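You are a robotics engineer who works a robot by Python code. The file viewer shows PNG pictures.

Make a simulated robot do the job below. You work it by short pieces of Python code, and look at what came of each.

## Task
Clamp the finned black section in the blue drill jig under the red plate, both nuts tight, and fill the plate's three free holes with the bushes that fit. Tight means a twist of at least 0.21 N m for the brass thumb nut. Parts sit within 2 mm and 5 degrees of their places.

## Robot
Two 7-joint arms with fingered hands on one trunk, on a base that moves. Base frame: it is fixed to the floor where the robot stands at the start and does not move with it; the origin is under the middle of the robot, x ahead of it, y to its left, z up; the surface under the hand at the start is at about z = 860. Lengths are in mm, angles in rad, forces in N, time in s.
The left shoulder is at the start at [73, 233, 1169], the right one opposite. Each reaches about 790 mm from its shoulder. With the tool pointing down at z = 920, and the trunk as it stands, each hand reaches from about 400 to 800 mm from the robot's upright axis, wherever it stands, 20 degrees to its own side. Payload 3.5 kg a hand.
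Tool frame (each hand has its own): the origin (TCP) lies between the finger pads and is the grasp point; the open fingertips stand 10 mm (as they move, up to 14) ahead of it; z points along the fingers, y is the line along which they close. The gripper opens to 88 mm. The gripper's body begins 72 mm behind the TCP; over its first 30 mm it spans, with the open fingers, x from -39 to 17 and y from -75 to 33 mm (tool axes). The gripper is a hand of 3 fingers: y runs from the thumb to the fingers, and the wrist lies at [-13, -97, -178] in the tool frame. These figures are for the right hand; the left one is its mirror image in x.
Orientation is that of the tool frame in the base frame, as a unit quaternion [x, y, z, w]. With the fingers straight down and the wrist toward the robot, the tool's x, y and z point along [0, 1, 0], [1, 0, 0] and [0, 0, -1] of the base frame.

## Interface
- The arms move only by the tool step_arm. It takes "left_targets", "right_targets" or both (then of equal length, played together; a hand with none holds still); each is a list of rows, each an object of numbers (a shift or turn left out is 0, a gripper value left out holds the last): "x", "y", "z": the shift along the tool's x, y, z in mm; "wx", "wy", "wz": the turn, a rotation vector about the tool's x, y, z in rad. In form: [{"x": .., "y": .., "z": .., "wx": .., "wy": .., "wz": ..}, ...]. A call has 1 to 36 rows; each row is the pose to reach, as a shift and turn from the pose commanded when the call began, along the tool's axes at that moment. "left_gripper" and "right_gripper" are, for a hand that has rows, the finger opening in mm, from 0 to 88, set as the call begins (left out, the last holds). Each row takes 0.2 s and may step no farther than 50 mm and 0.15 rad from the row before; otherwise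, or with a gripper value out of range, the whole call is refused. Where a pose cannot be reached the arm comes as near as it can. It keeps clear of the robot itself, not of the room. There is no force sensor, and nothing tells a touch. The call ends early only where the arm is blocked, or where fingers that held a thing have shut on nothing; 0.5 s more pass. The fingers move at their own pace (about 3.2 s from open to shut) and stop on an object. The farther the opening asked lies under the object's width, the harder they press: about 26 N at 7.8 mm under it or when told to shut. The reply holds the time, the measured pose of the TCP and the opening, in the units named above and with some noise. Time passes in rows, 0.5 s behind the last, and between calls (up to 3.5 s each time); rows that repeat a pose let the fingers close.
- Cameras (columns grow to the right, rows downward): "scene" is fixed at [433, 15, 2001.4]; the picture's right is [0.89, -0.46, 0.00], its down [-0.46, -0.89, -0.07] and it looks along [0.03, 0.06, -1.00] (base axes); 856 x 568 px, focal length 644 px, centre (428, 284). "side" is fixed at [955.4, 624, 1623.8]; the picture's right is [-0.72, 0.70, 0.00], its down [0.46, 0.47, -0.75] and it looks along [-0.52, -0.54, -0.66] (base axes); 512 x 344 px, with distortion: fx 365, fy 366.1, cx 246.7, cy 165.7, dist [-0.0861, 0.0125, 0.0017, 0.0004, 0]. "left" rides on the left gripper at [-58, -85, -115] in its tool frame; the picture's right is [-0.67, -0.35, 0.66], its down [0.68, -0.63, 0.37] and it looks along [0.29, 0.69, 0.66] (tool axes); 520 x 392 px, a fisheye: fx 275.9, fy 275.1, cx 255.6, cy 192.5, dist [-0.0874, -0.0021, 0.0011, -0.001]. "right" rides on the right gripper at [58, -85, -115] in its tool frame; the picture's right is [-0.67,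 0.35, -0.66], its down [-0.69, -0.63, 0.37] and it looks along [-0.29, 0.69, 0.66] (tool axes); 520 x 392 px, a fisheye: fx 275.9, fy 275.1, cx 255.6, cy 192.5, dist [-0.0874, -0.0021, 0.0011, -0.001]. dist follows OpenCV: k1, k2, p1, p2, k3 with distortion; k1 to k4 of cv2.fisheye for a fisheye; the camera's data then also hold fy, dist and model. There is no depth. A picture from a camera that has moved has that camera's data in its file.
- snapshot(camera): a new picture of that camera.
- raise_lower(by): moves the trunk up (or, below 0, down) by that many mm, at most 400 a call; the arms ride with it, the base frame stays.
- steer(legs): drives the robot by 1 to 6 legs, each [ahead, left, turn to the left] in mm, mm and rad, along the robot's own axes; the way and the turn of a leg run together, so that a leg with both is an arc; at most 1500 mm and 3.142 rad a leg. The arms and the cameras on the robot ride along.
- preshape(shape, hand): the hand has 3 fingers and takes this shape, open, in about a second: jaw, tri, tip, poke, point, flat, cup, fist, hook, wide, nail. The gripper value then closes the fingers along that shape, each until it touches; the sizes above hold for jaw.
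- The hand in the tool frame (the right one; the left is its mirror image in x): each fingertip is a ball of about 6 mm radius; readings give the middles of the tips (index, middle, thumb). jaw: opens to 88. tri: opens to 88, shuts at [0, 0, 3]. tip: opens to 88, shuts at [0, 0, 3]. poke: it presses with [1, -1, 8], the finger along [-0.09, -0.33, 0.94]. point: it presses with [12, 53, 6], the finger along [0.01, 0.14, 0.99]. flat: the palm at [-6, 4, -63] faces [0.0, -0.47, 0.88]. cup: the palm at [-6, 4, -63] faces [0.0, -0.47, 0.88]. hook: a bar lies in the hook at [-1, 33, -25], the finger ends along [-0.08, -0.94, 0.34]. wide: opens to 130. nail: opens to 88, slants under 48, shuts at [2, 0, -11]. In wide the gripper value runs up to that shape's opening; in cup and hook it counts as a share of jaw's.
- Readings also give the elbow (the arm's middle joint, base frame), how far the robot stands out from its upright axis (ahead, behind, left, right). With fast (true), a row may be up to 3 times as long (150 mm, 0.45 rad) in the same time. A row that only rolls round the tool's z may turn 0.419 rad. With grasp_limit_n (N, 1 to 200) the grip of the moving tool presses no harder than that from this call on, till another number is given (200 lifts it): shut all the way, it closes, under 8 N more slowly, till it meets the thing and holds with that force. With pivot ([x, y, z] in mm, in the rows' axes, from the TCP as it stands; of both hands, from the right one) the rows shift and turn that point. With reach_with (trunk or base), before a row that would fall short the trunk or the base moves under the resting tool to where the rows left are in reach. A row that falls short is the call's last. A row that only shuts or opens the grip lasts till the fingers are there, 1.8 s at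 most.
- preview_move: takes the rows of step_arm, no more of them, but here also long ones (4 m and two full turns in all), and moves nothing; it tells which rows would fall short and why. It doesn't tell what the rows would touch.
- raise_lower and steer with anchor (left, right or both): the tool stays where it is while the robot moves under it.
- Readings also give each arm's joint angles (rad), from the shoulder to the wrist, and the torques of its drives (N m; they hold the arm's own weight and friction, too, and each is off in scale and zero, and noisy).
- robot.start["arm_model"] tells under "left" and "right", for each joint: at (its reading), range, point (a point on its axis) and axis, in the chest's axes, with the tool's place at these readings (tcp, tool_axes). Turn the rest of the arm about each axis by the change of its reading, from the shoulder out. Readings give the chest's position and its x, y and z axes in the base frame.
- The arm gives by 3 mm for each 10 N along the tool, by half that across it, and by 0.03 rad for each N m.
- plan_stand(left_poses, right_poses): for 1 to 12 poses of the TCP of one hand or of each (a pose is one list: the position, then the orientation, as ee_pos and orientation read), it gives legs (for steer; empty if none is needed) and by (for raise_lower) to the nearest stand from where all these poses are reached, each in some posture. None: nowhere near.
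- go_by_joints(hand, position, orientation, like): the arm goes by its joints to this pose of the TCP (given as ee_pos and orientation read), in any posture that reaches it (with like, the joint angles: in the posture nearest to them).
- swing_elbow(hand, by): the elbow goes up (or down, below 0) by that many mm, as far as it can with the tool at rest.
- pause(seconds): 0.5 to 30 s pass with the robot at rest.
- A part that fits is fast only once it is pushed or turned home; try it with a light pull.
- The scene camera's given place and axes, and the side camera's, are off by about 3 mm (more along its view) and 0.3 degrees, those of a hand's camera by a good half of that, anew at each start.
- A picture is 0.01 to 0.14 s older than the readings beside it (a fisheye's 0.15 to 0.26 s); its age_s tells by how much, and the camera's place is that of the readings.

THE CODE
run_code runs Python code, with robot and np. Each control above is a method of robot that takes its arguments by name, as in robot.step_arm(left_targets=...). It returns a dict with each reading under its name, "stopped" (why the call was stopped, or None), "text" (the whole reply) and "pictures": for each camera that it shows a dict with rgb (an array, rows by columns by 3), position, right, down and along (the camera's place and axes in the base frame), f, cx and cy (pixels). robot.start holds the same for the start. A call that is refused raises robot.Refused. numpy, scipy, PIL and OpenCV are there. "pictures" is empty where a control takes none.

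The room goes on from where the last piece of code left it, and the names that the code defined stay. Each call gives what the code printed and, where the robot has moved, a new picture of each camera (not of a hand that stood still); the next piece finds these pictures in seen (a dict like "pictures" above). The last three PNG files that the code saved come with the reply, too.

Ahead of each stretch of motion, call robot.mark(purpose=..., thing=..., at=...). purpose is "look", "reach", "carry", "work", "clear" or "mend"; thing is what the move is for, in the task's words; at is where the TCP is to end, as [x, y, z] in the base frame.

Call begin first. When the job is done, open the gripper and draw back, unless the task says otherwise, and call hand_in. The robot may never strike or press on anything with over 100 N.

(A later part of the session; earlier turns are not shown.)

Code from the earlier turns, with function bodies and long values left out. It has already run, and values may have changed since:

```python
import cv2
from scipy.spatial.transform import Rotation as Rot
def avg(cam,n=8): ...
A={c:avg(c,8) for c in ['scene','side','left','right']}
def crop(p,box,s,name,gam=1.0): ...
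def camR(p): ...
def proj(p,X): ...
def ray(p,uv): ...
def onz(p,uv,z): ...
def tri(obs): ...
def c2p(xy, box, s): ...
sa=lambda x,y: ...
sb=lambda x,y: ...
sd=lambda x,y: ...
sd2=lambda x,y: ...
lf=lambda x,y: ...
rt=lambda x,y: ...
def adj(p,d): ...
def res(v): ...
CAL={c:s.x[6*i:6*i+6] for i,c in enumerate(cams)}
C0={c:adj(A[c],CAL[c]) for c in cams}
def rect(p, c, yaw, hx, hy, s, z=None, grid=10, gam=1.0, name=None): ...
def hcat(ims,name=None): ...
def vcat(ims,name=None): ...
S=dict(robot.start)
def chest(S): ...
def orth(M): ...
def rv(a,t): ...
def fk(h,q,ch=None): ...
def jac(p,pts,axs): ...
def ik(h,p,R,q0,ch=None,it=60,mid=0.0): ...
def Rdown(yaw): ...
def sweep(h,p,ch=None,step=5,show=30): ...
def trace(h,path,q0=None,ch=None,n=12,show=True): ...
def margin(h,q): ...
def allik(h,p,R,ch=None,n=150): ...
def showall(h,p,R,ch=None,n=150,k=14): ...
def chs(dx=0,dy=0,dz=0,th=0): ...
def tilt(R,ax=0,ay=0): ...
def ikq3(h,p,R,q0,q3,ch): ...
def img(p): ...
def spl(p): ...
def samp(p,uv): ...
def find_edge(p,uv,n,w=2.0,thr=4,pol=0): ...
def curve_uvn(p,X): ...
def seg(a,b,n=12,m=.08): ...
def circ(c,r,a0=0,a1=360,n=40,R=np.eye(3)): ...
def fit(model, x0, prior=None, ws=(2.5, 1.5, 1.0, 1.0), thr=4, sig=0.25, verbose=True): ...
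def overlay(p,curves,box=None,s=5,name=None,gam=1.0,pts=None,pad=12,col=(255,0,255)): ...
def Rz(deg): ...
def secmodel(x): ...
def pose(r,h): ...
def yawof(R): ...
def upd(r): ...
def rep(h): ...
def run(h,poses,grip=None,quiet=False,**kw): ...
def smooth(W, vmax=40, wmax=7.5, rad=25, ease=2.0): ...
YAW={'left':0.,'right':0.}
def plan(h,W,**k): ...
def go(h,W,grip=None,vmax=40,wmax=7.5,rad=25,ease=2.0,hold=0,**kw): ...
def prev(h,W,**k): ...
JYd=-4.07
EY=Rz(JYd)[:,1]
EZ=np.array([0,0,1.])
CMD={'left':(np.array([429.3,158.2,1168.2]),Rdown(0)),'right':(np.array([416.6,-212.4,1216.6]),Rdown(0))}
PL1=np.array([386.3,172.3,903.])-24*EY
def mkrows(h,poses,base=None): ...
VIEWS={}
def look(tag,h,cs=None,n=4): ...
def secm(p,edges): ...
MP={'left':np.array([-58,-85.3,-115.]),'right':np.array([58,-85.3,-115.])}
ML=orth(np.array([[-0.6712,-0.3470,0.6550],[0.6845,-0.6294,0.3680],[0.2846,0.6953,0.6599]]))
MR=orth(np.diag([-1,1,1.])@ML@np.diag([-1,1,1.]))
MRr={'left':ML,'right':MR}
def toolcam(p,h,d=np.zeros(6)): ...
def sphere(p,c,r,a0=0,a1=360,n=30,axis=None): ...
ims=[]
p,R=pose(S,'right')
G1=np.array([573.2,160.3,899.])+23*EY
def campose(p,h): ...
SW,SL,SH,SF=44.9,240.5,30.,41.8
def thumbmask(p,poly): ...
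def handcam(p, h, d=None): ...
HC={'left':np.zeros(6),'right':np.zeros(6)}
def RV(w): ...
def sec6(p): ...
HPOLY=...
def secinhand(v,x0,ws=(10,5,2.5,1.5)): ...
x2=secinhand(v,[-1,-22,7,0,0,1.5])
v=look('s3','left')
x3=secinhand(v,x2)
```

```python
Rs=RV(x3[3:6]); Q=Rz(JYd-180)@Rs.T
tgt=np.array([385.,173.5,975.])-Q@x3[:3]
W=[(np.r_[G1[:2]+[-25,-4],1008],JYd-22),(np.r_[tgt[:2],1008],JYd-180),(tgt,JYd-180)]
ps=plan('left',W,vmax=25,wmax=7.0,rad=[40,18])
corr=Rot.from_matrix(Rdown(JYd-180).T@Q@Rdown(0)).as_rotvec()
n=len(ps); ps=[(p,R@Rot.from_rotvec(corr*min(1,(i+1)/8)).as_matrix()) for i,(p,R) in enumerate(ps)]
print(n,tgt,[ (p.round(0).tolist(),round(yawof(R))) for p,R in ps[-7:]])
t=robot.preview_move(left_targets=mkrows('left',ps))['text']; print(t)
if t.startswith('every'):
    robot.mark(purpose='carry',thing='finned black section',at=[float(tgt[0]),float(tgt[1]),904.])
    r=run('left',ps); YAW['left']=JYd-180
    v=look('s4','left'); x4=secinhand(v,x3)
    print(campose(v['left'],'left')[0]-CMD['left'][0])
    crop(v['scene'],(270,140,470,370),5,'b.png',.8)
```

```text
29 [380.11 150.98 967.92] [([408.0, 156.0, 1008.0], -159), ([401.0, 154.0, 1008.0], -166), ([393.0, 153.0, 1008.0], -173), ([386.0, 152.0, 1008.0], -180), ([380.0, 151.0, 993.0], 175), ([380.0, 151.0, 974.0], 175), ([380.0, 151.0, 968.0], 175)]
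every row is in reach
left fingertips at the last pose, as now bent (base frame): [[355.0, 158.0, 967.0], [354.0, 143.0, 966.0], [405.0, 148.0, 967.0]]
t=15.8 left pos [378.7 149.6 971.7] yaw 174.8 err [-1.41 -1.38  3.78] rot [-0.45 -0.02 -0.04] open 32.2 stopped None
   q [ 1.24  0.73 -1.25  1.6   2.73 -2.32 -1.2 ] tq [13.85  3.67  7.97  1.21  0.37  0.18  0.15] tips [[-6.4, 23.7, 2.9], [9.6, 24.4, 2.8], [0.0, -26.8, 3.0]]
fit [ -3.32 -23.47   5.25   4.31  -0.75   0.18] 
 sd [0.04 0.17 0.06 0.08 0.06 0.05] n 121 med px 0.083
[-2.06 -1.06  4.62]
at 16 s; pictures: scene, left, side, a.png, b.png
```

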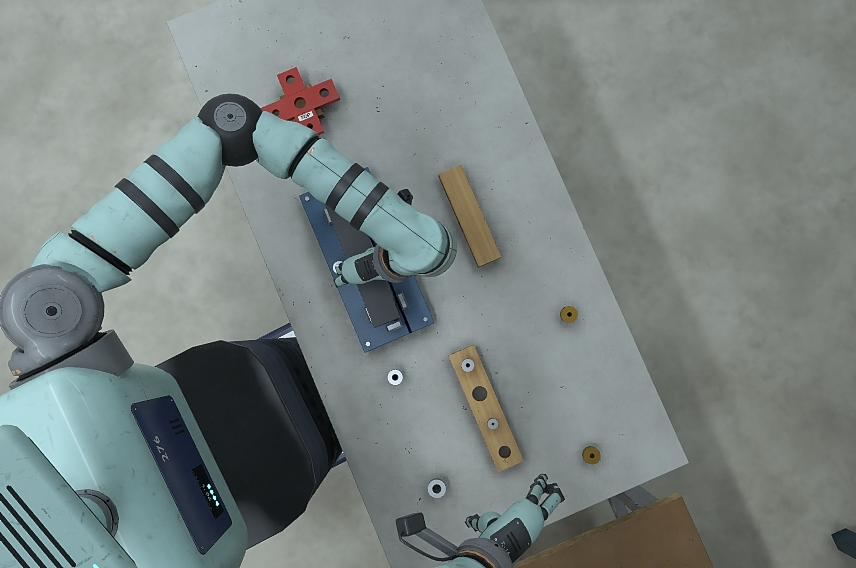

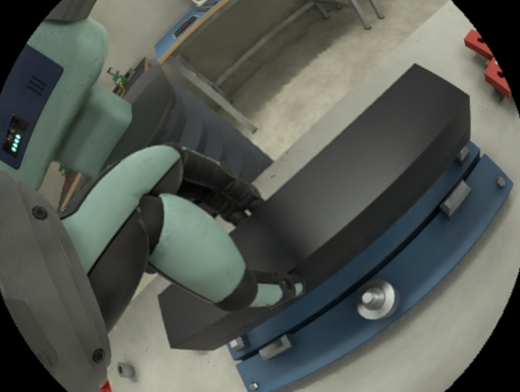

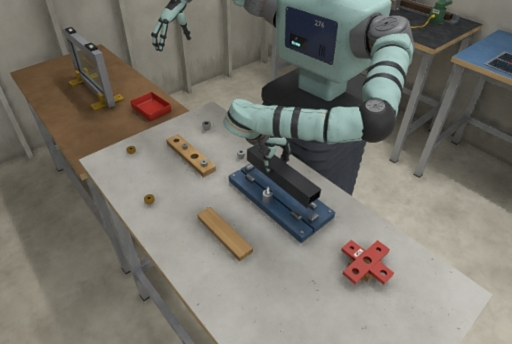

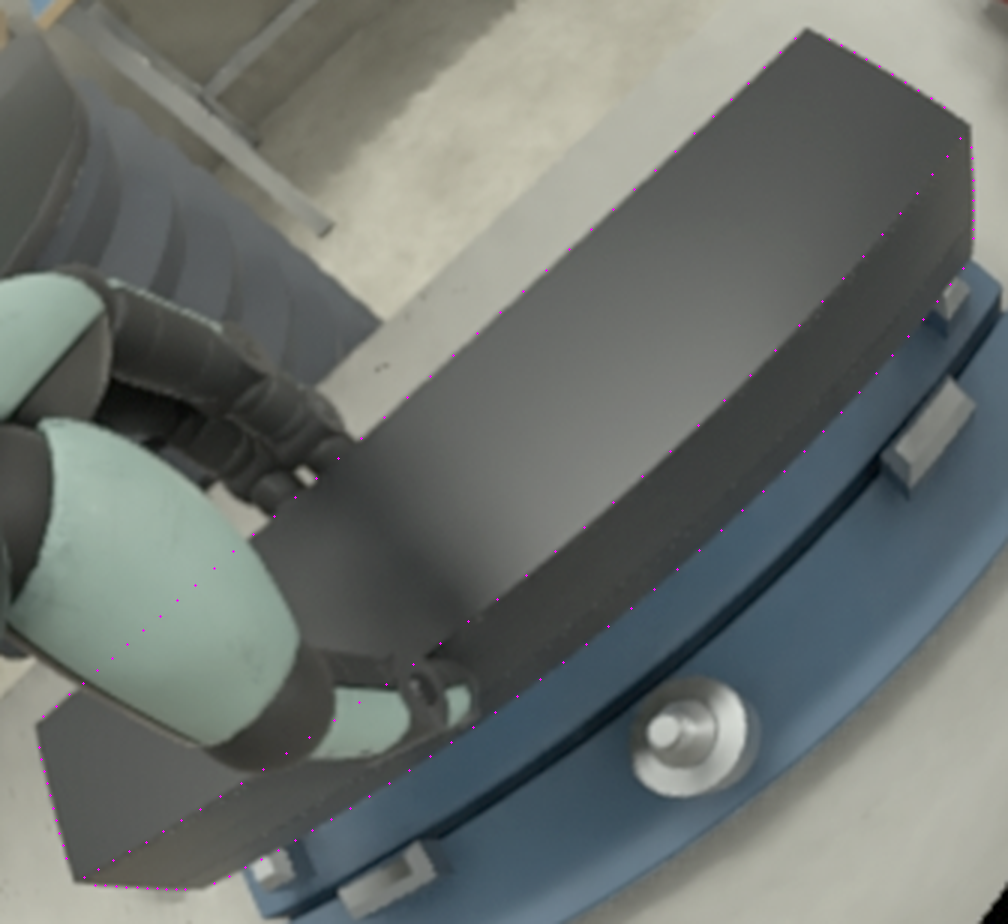

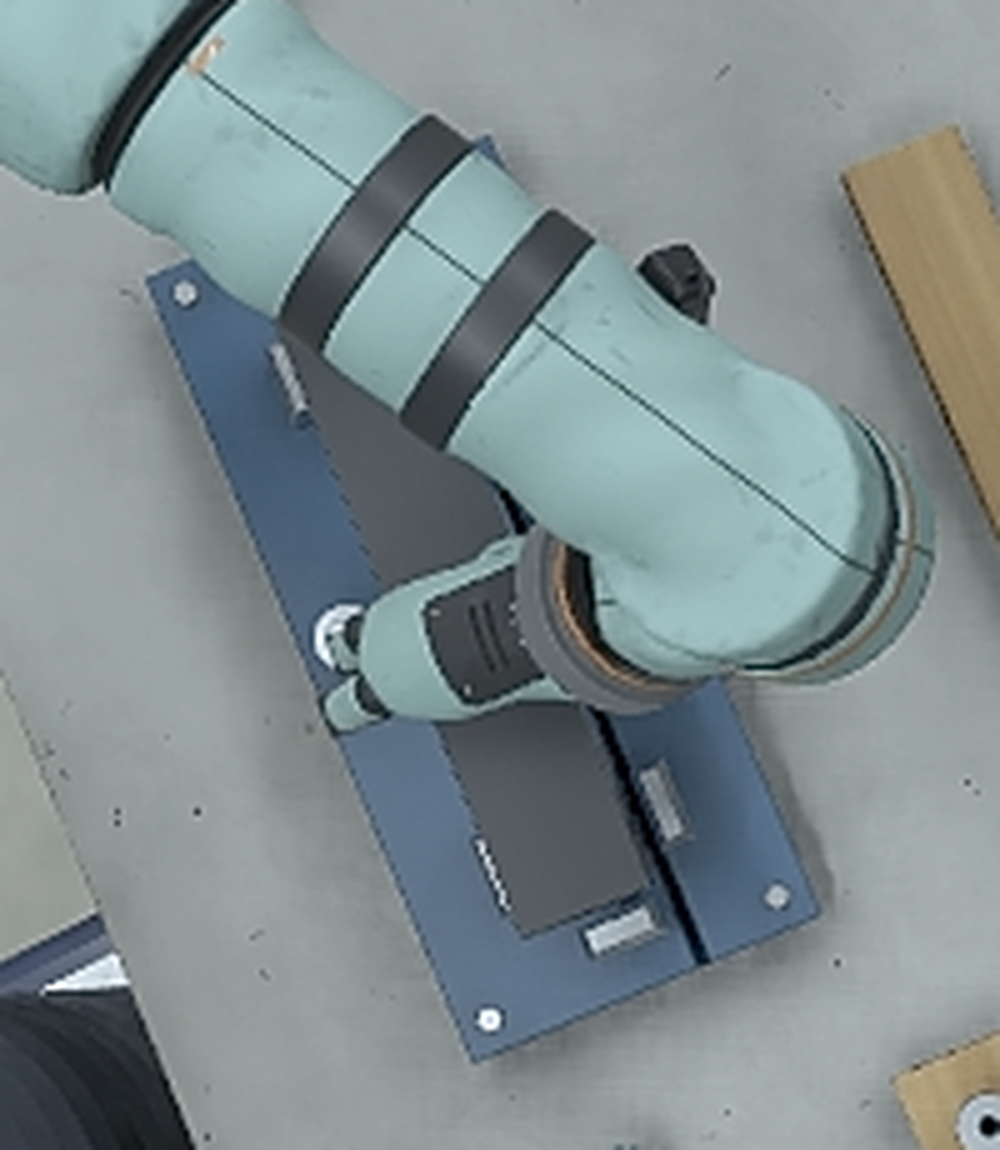

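```python
sc1=adj(VIEWS['s1']['scene'],CAL['scene'])
def rectseg(c,hx,hy,z,n=6):
    P4=[np.array([c[0]+a*hx,c[1]+b*hy,z]) for a,b in [(-1,-1),(1,-1),(1,1),(-1,1)]]
    return [seg(P4[i],P4[(i+1)%4],n,.25) for i in range(4)]
def jigm(x):
    cx,cy,cz,yaw,hw,hl,sx,sy,ey,sh,rf,rn,pz,px,s0,s1=x; R=Rz(yaw); o=[]
    base=[seg((hw,-hl,0),(hw,hl,0),30,.03),seg((-hw,-hl,0),(-hw,hl,0),30,.03),seg((-hw,-hl,0),(hw,-hl,0),14),seg((-hw,hl,0),(hw,hl,0),14)]
    st=sum([rectseg((a*sx,b*sy),4,13,sh) for a in (-1,1) for b in (-1,1)],[])+sum([rectseg((0,b*ey),12,4,sh) for b in (-1,1)],[])
    po=[circ((px,0,pz),rf),circ((-px,0,pz),rn)]
    sl=[seg((s0,-hl,0),(s0,60,0),20),seg((s1,-hl,0),(s1,60,0),20)]
    for p,L in [(sc1,base[:3]+st[:20]+po+sl),(C0['scene'],base[3:]+st[20:]),(C0['left'],base+st+po),(C0['side'],base[1:3]+po)]:
        o+=[(p,X@R.T+[cx,cy,cz]) for X in L]
    return o
xj=fit(jigm,[386.3,172.3,879.5,-4.05,65,150,30.3,94,129,11,14,12,32,46,19.5,24.3],ws=(1.5,1,1))
hcat([crop(v['left'],(345,270,410,330),12,None,.8),crop(v['left'],(425,135,520,230),8,None,.8)],'b.png')
```

```text
fit [386.09 172.26 880.38  -4.08  66.19 150.34  29.75  93.61 127.83  16.51  13.68  11.26  31.06  46.16  19.47  24.24] 
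 sd [0.04 0.04 0.25 0.02 0.08 0.13 0.07 0.11 0.1  0.47 0.05 0.06 0.3  0.06 0.11 0.12] n 750 med px 0.195
at 16 s; pictures: b.png
```

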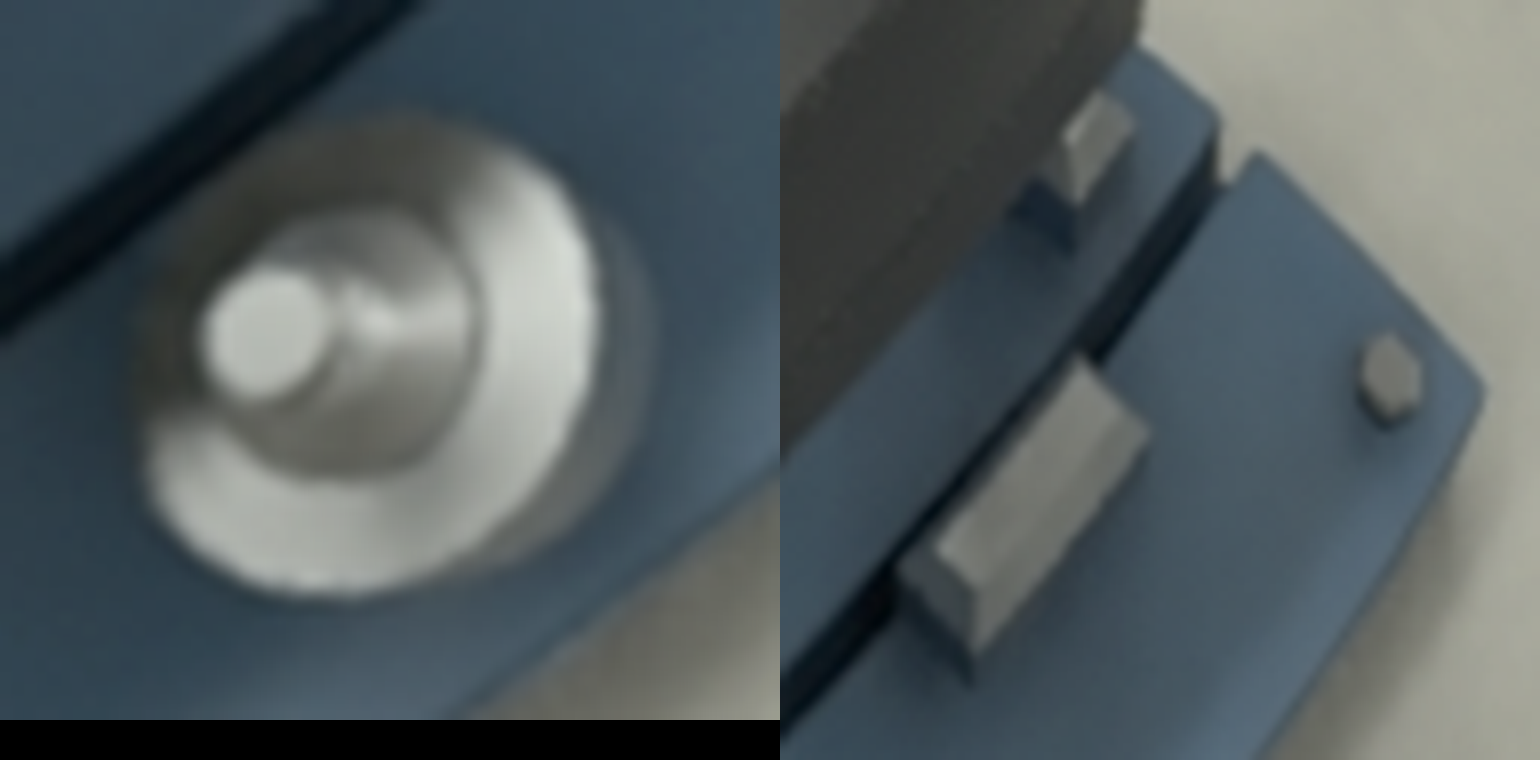

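```python
JC=np.array([386.1,172.26,880.3]); JYd=-4.08
def worldcam(v,h=None):
    h=h or v['h']; pt,Rt=campose(v[h],h); q=toolcam(v[h],h,HC[h])
    q['position']=Rt@q['position']+pt
    for k in ['right','down','along']: q[k]=Rt@q[k]
    return q
def jig6(p):
    def m(x):
        R=RV([x[3],x[4],0])@Rz(x[5]); hw,hl=66.,150.
        L=[seg((hw,-hl,0),(hw,hl,0),40,.03),seg((25,-hl,0),(hw,-hl,0),10),seg((25,hl,0),(hw,hl,0),10),seg((x[6],-75,0),(x[6],75,0),25),seg((x[7],-75,0),(x[7],75,0),25),circ((46,0,x[8]),x[9],-100,140,30)]
        return [(p,X@R.T+x[:3]) for X in L]
    return m
q=worldcam(v); thumbmask(q,HPOLY); m=jig6(q)
xx=fit(m,[385,172,882,0,0,JYd,24,19.5,30,13.5],prior=[9,9,9,.3,.3,1,1,1,2,1],ws=(7,4,2,1.5),thr=2.5)
overlay(q,[X for p,X in m(xx)],s=4,name='a.png',gam=.7)
pt,Rt=campose(v['left'],'left'); Qn=Rt@Rdown(0).T
sp=pt+Qn@x4[:3]; sR=Qn@RV(x4[3:6]); jR=RV([xx[3],xx[4],0])@Rz(xx[5])
print('section in jig frame',jR.T@(sp-xx[:3]),np.degrees(Rot.from_matrix(jR.T@sR@Rz(180)).as_rotvec()))
rel=jR.T@(sp-xx[:3]); relR=jR.T@sR
T=lambda a,b,c:JC+Rz(JYd)@(rel+relR@[a*SW/2,b*SL/2,-c])
E=[seg(T(1,-1,0),T(1,1,0),30,0),seg(T(-1,-1,0),T(-1,1,0),30,0),seg(T(-1,-1,0),T(1,-1,0),8,0),seg(T(-1,1,0),T(1,1,0),8,0)]
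hcat([overlay(adj(v[c],CAL[c]),E,s=7,gam=.7) for c in ['scene','side']],'b.png')
```

```text
fit [384.32 171.44 885.71   0.28   0.01  -4.12  24.93  24.93  24.65  14.03] 
 sd [0.05 0.09 0.21 0.05 0.27 0.03 0.08 0.08 0.81 0.06] n 141 med px 0.064
section in jig frame [-1.07  1.53 93.74] [-0.64 -0.18 -0.93]
at 16 s; pictures: a.png, b.png
```

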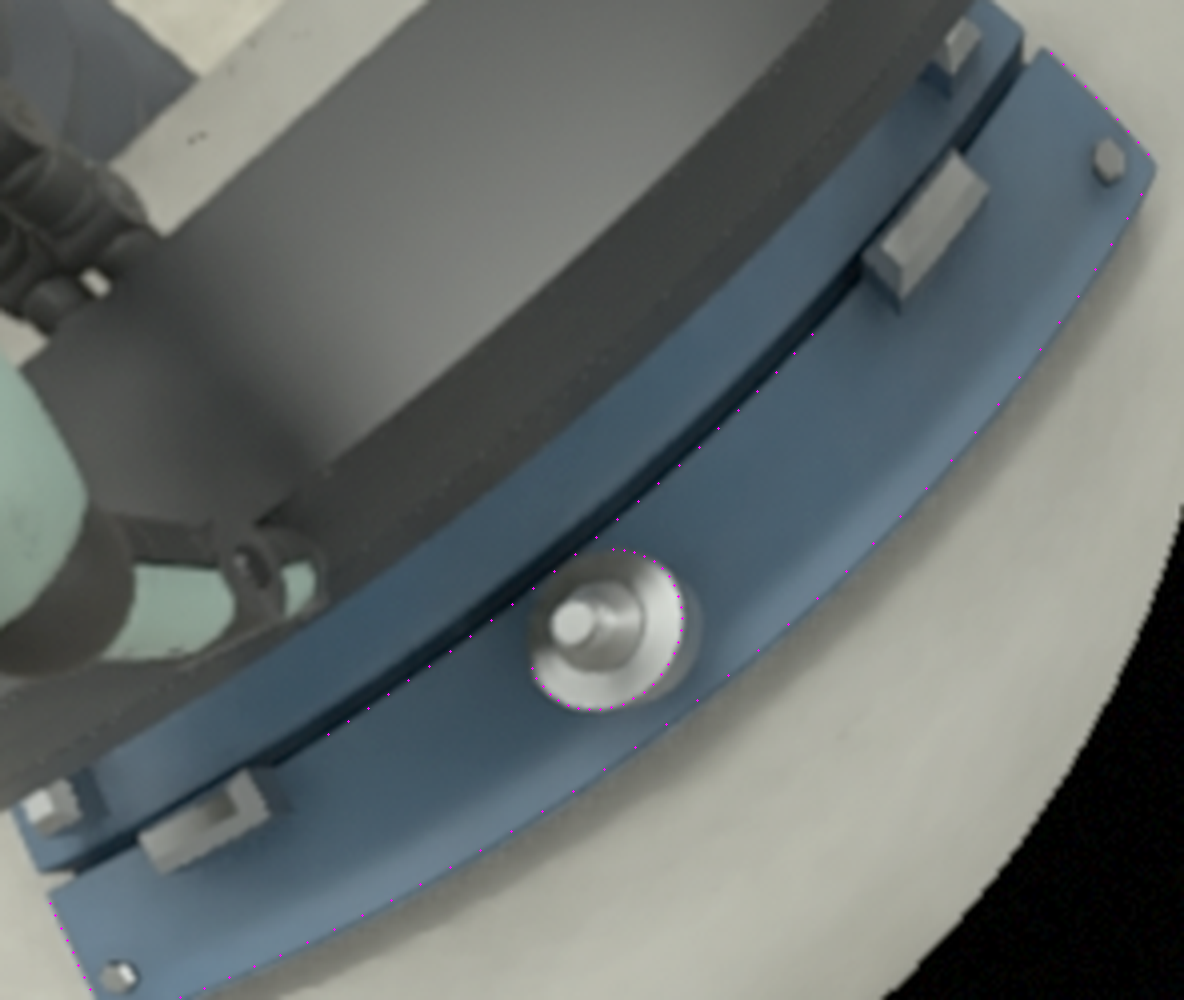

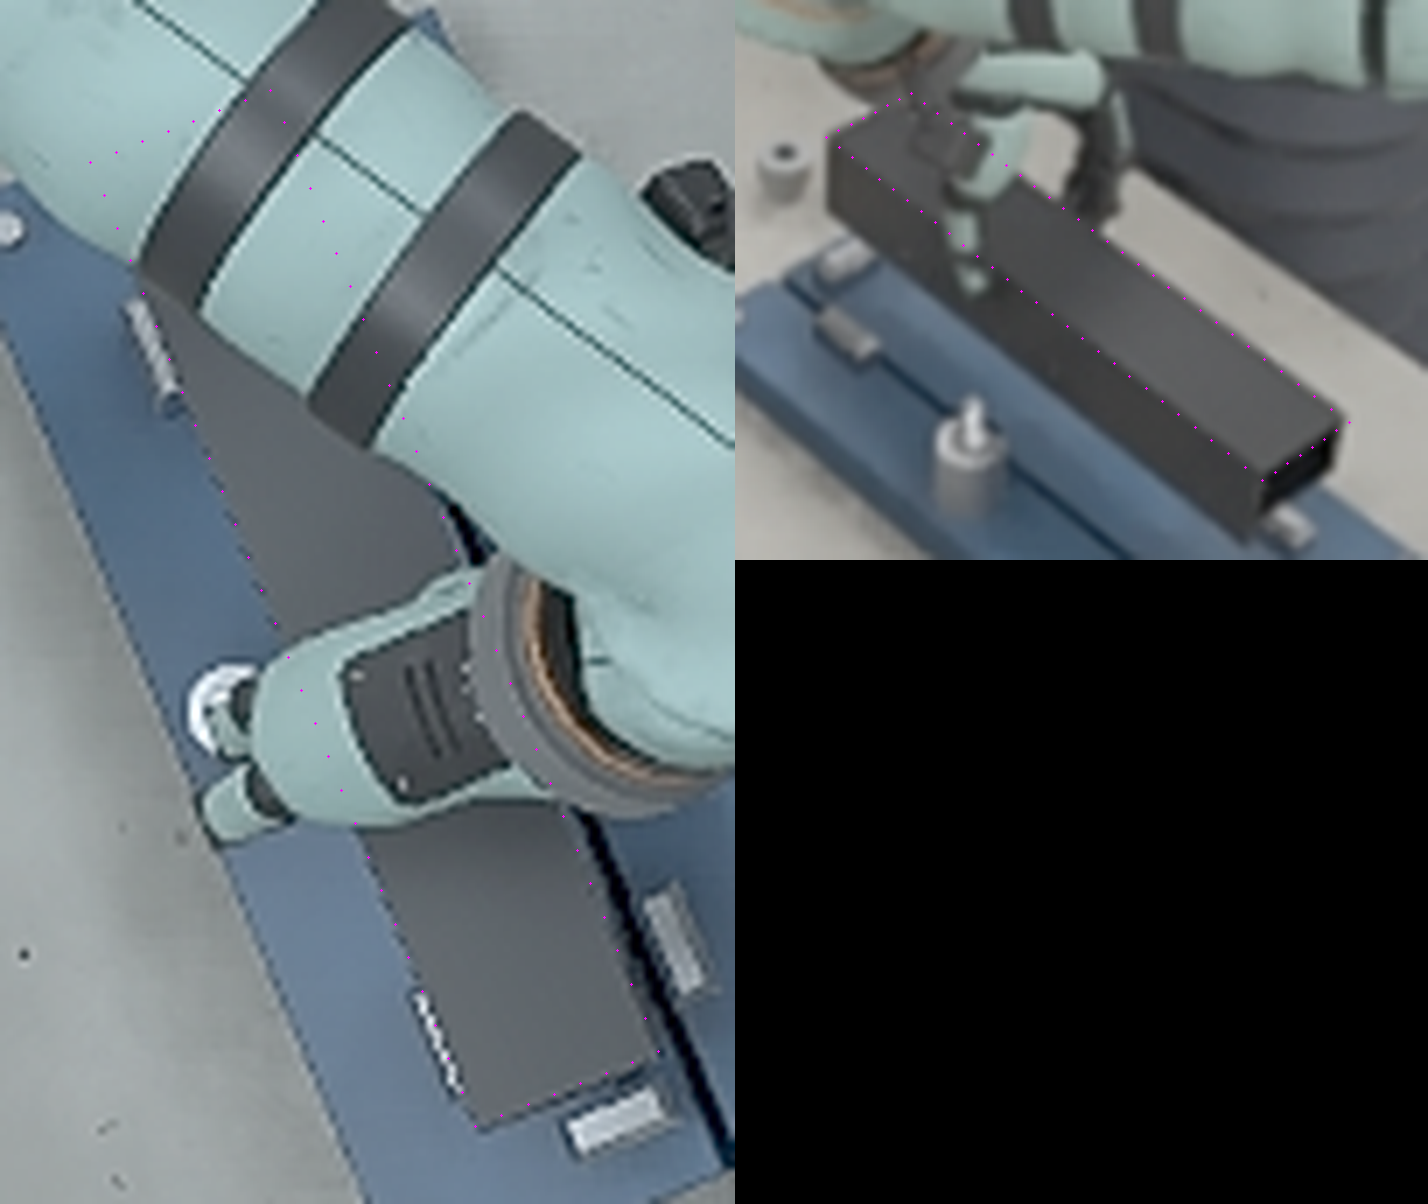

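```python
def line(h,p1,R1,n,ease=True):
    p0,R0=CMD[h]; w=Rot.from_matrix(R1@R0.T).as_rotvec(); o=[]
    for t in np.arange(1,n+1)/n:
        u=(1-np.cos(np.pi*t))/2 if ease else t
        o.append((p0+(np.array(p1)-p0)*u,Rot.from_rotvec(w*u).as_matrix()@R0))
    return o
def shiftobj(h,arm,d,w):
    # arm: vector TCP->object point; move the point by d and turn by w (deg) about it
    p0,R0=CMD[h]; D=RV(w); return p0+arm+np.array(d)-D@arm, D@R0
p1,R1=shiftobj('left',sp-pt,Rz(JYd)@[1.2,-1.2,-46],Rz(JYd)@[.45,.15,.93])
ps=line('left',p1+[0,0,22],R1,3,False); ps+=[(p1+[0,0,z],R1) for z in (13,6,2,0)]
r=run('left',ps)
def seccheck(tag,x0,xx0):
    v=look(tag,'left'); x=secinhand(v,x0,ws=(5,2.5,1.5))
    q=worldcam(v); thumbmask(q,HPOLY); m0=jig6(q); m=lambda x:[m0(x)[i] for i in (0,1,2,3,5)]
    xx=fit(m,xx0,prior=[9,9,9,.3,.3,1,.3,1,1,1],ws=(6,3,2,1.5),thr=2.5)
    overlay(q,[X for p,X in m(xx)],box=(140,40,520,392),s=4,name='a.png',gam=.7)
    pt,Rt=campose(v['left'],'left'); Qn=Rt@Rdown(0).T
    sp=pt+Qn@x[:3]; sR=Qn@RV(x[3:6]); jR=RV([xx[3],xx[4],0])@Rz(xx[5]); rel=jR.T@(sp-xx[:3]); relR=jR.T@sR
    print('section in jig frame',rel,np.degrees(Rot.from_matrix(relR@Rz(180)).as_rotvec()))
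    T=lambda a,b,c:JC+Rz(JYd)@(rel+relR@[a*SW/2,b*SL/2,-c])
    E=[seg(T(1,-1,0),T(1,1,0),30,0),seg(T(-1,-1,0),T(-1,1,0),30,0),seg(T(-1,-1,0),T(1,-1,0),8,0),seg(T(-1,1,0),T(1,1,0),8,0)]
    hcat([overlay(adj(v[c],CAL[c]),E,s=7,gam=.7) for c in ['scene','side']],'b.png')
    return v,x,xx,sp-pt
v,x5,xx5,arm=seccheck('s5',x4,xx)
```

```text
t=18.1 left pos [379.6 147.8 924. ] yaw 175.8 err [-1.98 -1.87  2.25] rot [-0.02  0.03  0.02] open 31.9 stopped None
   q [ 1.15  0.66 -1.25  1.51  2.6  -2.3  -1.26] tq [13.91  4.53  7.7   1.82  0.3   0.09  0.2 ] tips [[-6.4, 23.7, 2.9], [8.9, 23.9, 4.5], [-1.2, -27.8, 2.5]]
fit [ -3.35 -22.88   5.41   3.8   -0.39   0.34] 
 sd [0.05 0.25 0.07 0.11 0.11 0.07] n 105 med px 0.096
fit [383.97 171.88 884.76   0.27  -0.15  -4.14  25.03  24.93  26.79  14.01] 
 sd [0.04 0.08 0.22 0.03 0.3  0.03 0.08 1.   0.61 0.06] n 109 med px 0.085
section in jig frame [ 0.94 -1.75 47.2 ] [ 0.76 -0.4   0.3 ]
at 18 s; pictures: scene, left, side, a.png, b.png
```

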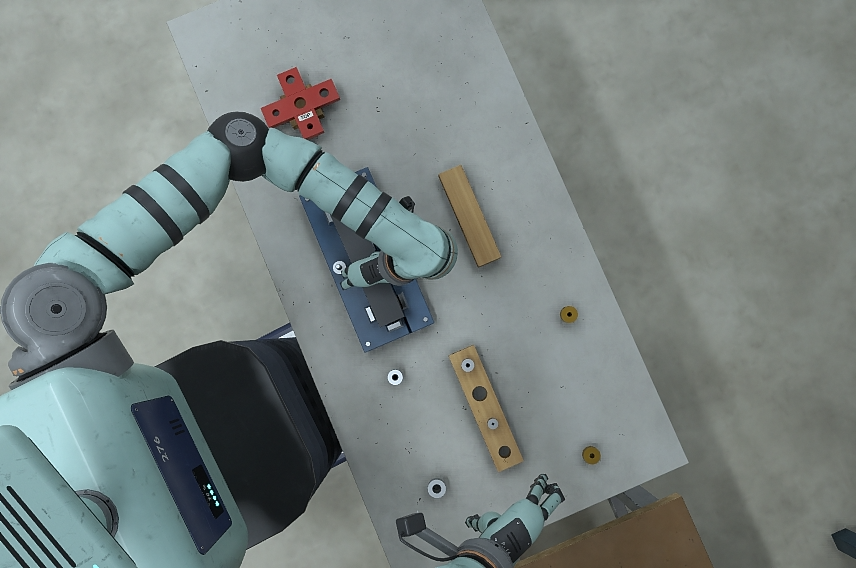

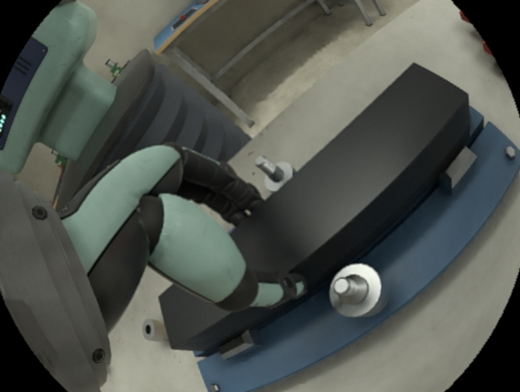

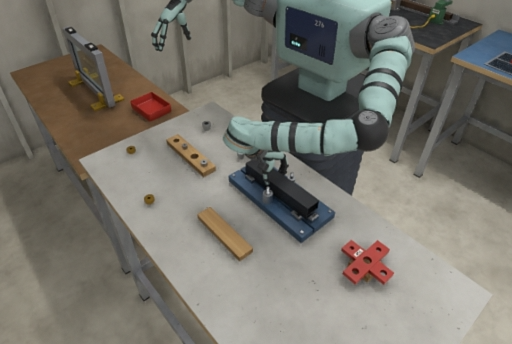

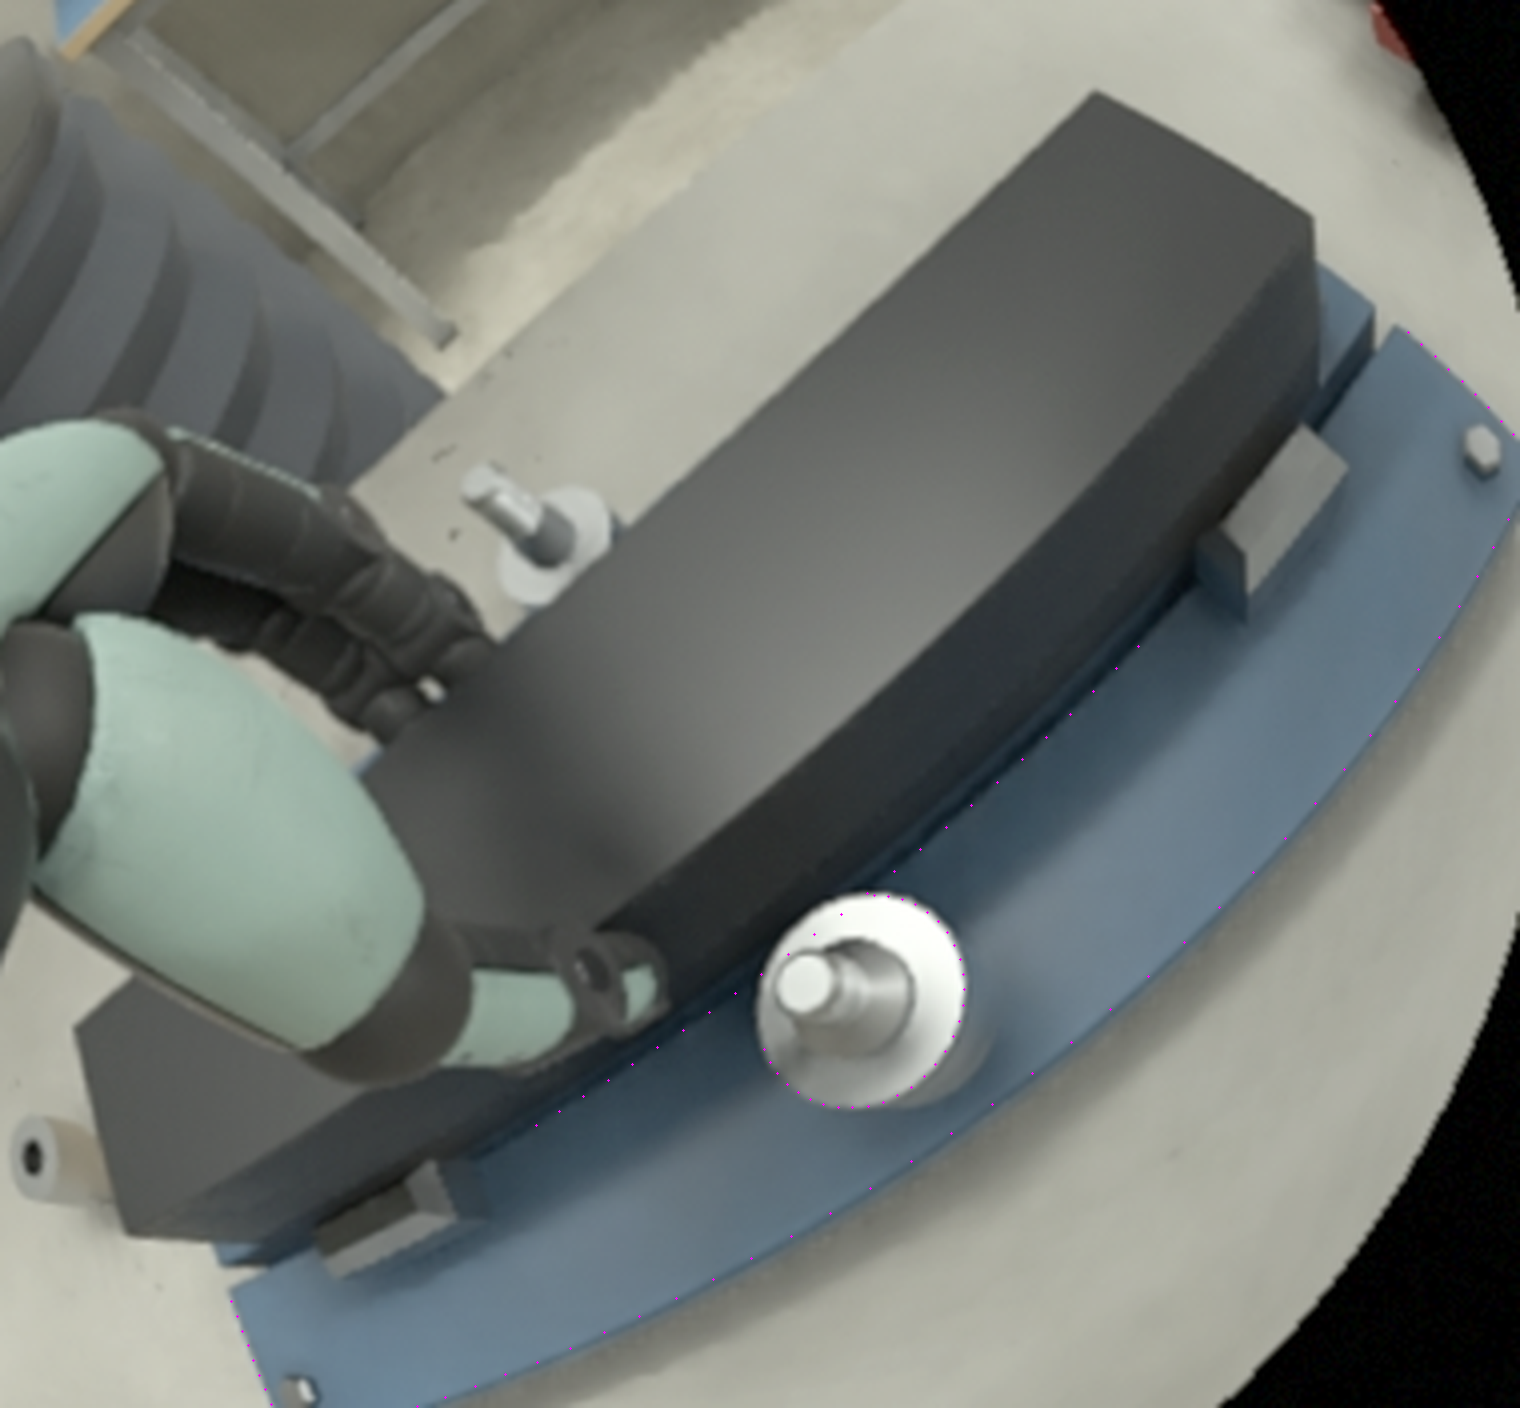

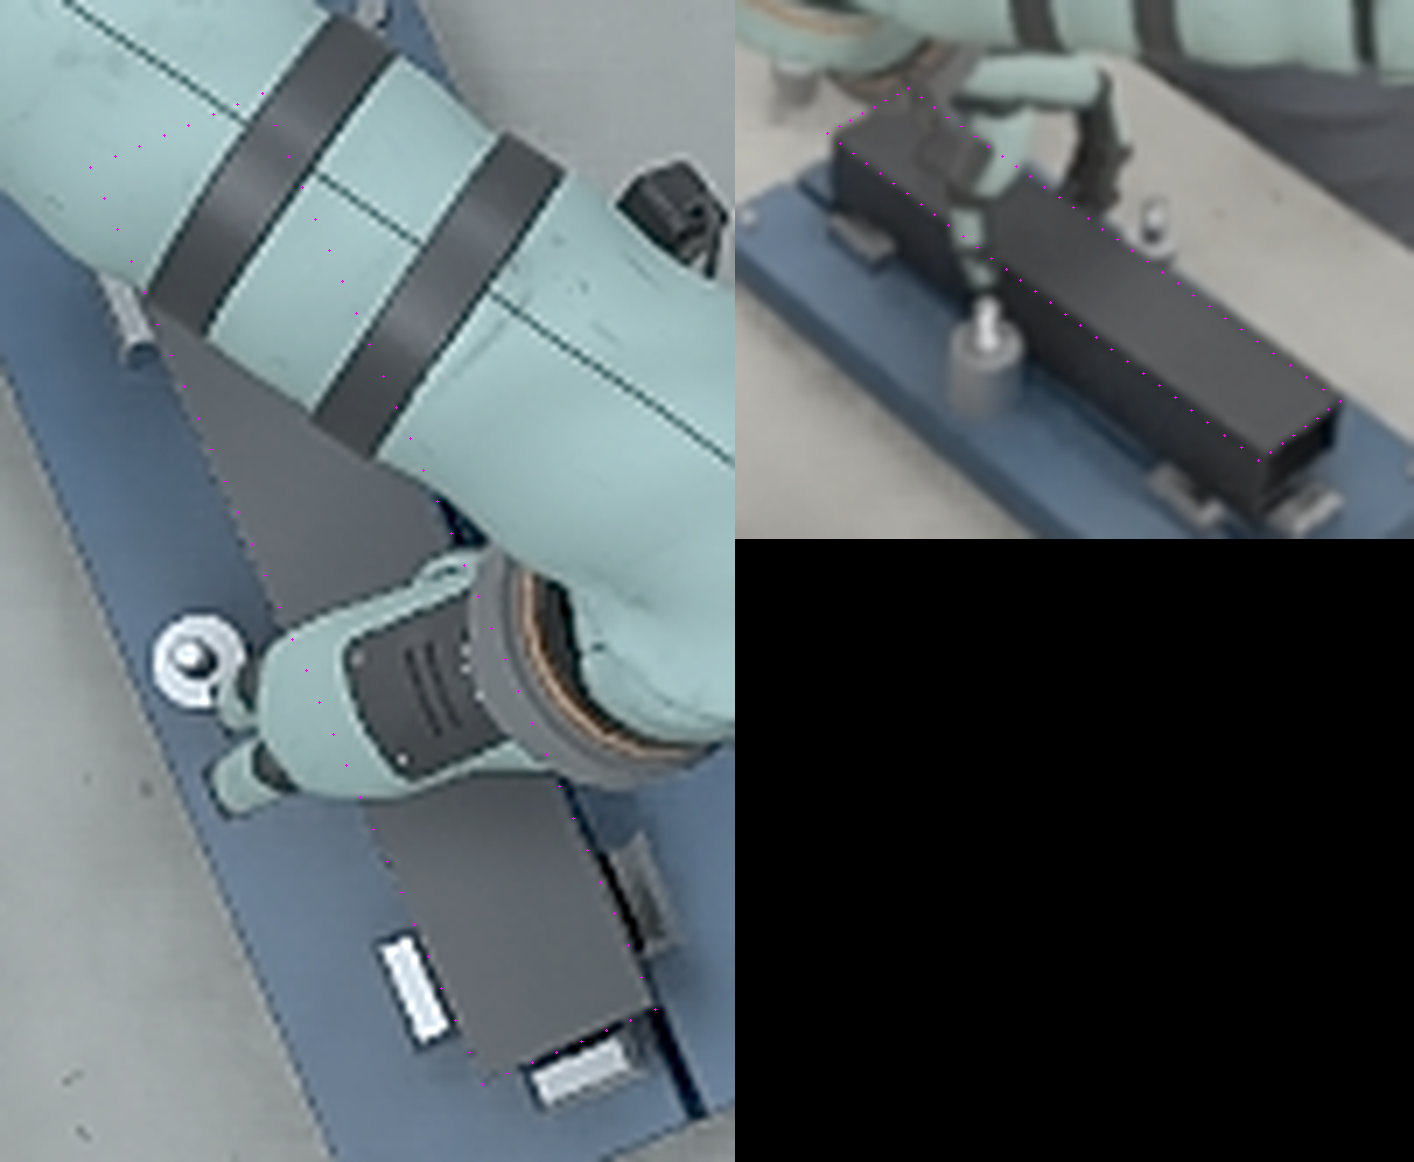

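```python
p1,R1=shiftobj('left',arm,Rz(JYd)@[-.4,1.2,-18.5],Rz(JYd)@[-.3,.2,-.2])
r=run('left',[(p1+[0,0,z],R1) for z in (16,12,8,4,1.5,0)])
v,x6,xx6,arm=seccheck('s6',x5,xx5)
```

```text
t=19.4 left pos [380.4 149.6 907.2] yaw 175.4 err [-0.76 -1.27  3.82] rot [ 0.04  0.07 -0.1 ] open 31.6 stopped None
   q [ 1.11  0.64 -1.24  1.48  2.55 -2.29 -1.29] tq [12.6   3.37  6.72  1.51  0.14  0.05  0.12] tips [[-6.4, 23.7, 2.9], [8.1, 24.8, 3.5], [-1.2, -27.5, 3.2]]
fit [ -3.11 -25.16   4.98   4.39  -1.56   0.63] 
 sd [0.05 0.24 0.08 0.11 0.09 0.07] n 114 med px 0.148
fit [385.77 171.97 883.04   0.05  -0.12  -4.31  24.95  24.93  27.09  14.  ] 
 sd [0.04 0.08 0.18 0.03 0.25 0.03 0.07 1.   0.47 0.06] n 96 med px 0.066
section in jig frame [-0.25  1.97 32.08] [0.1  1.01 0.41]
at 19 s; pictures: scene, left, side, a.png, b.png
```

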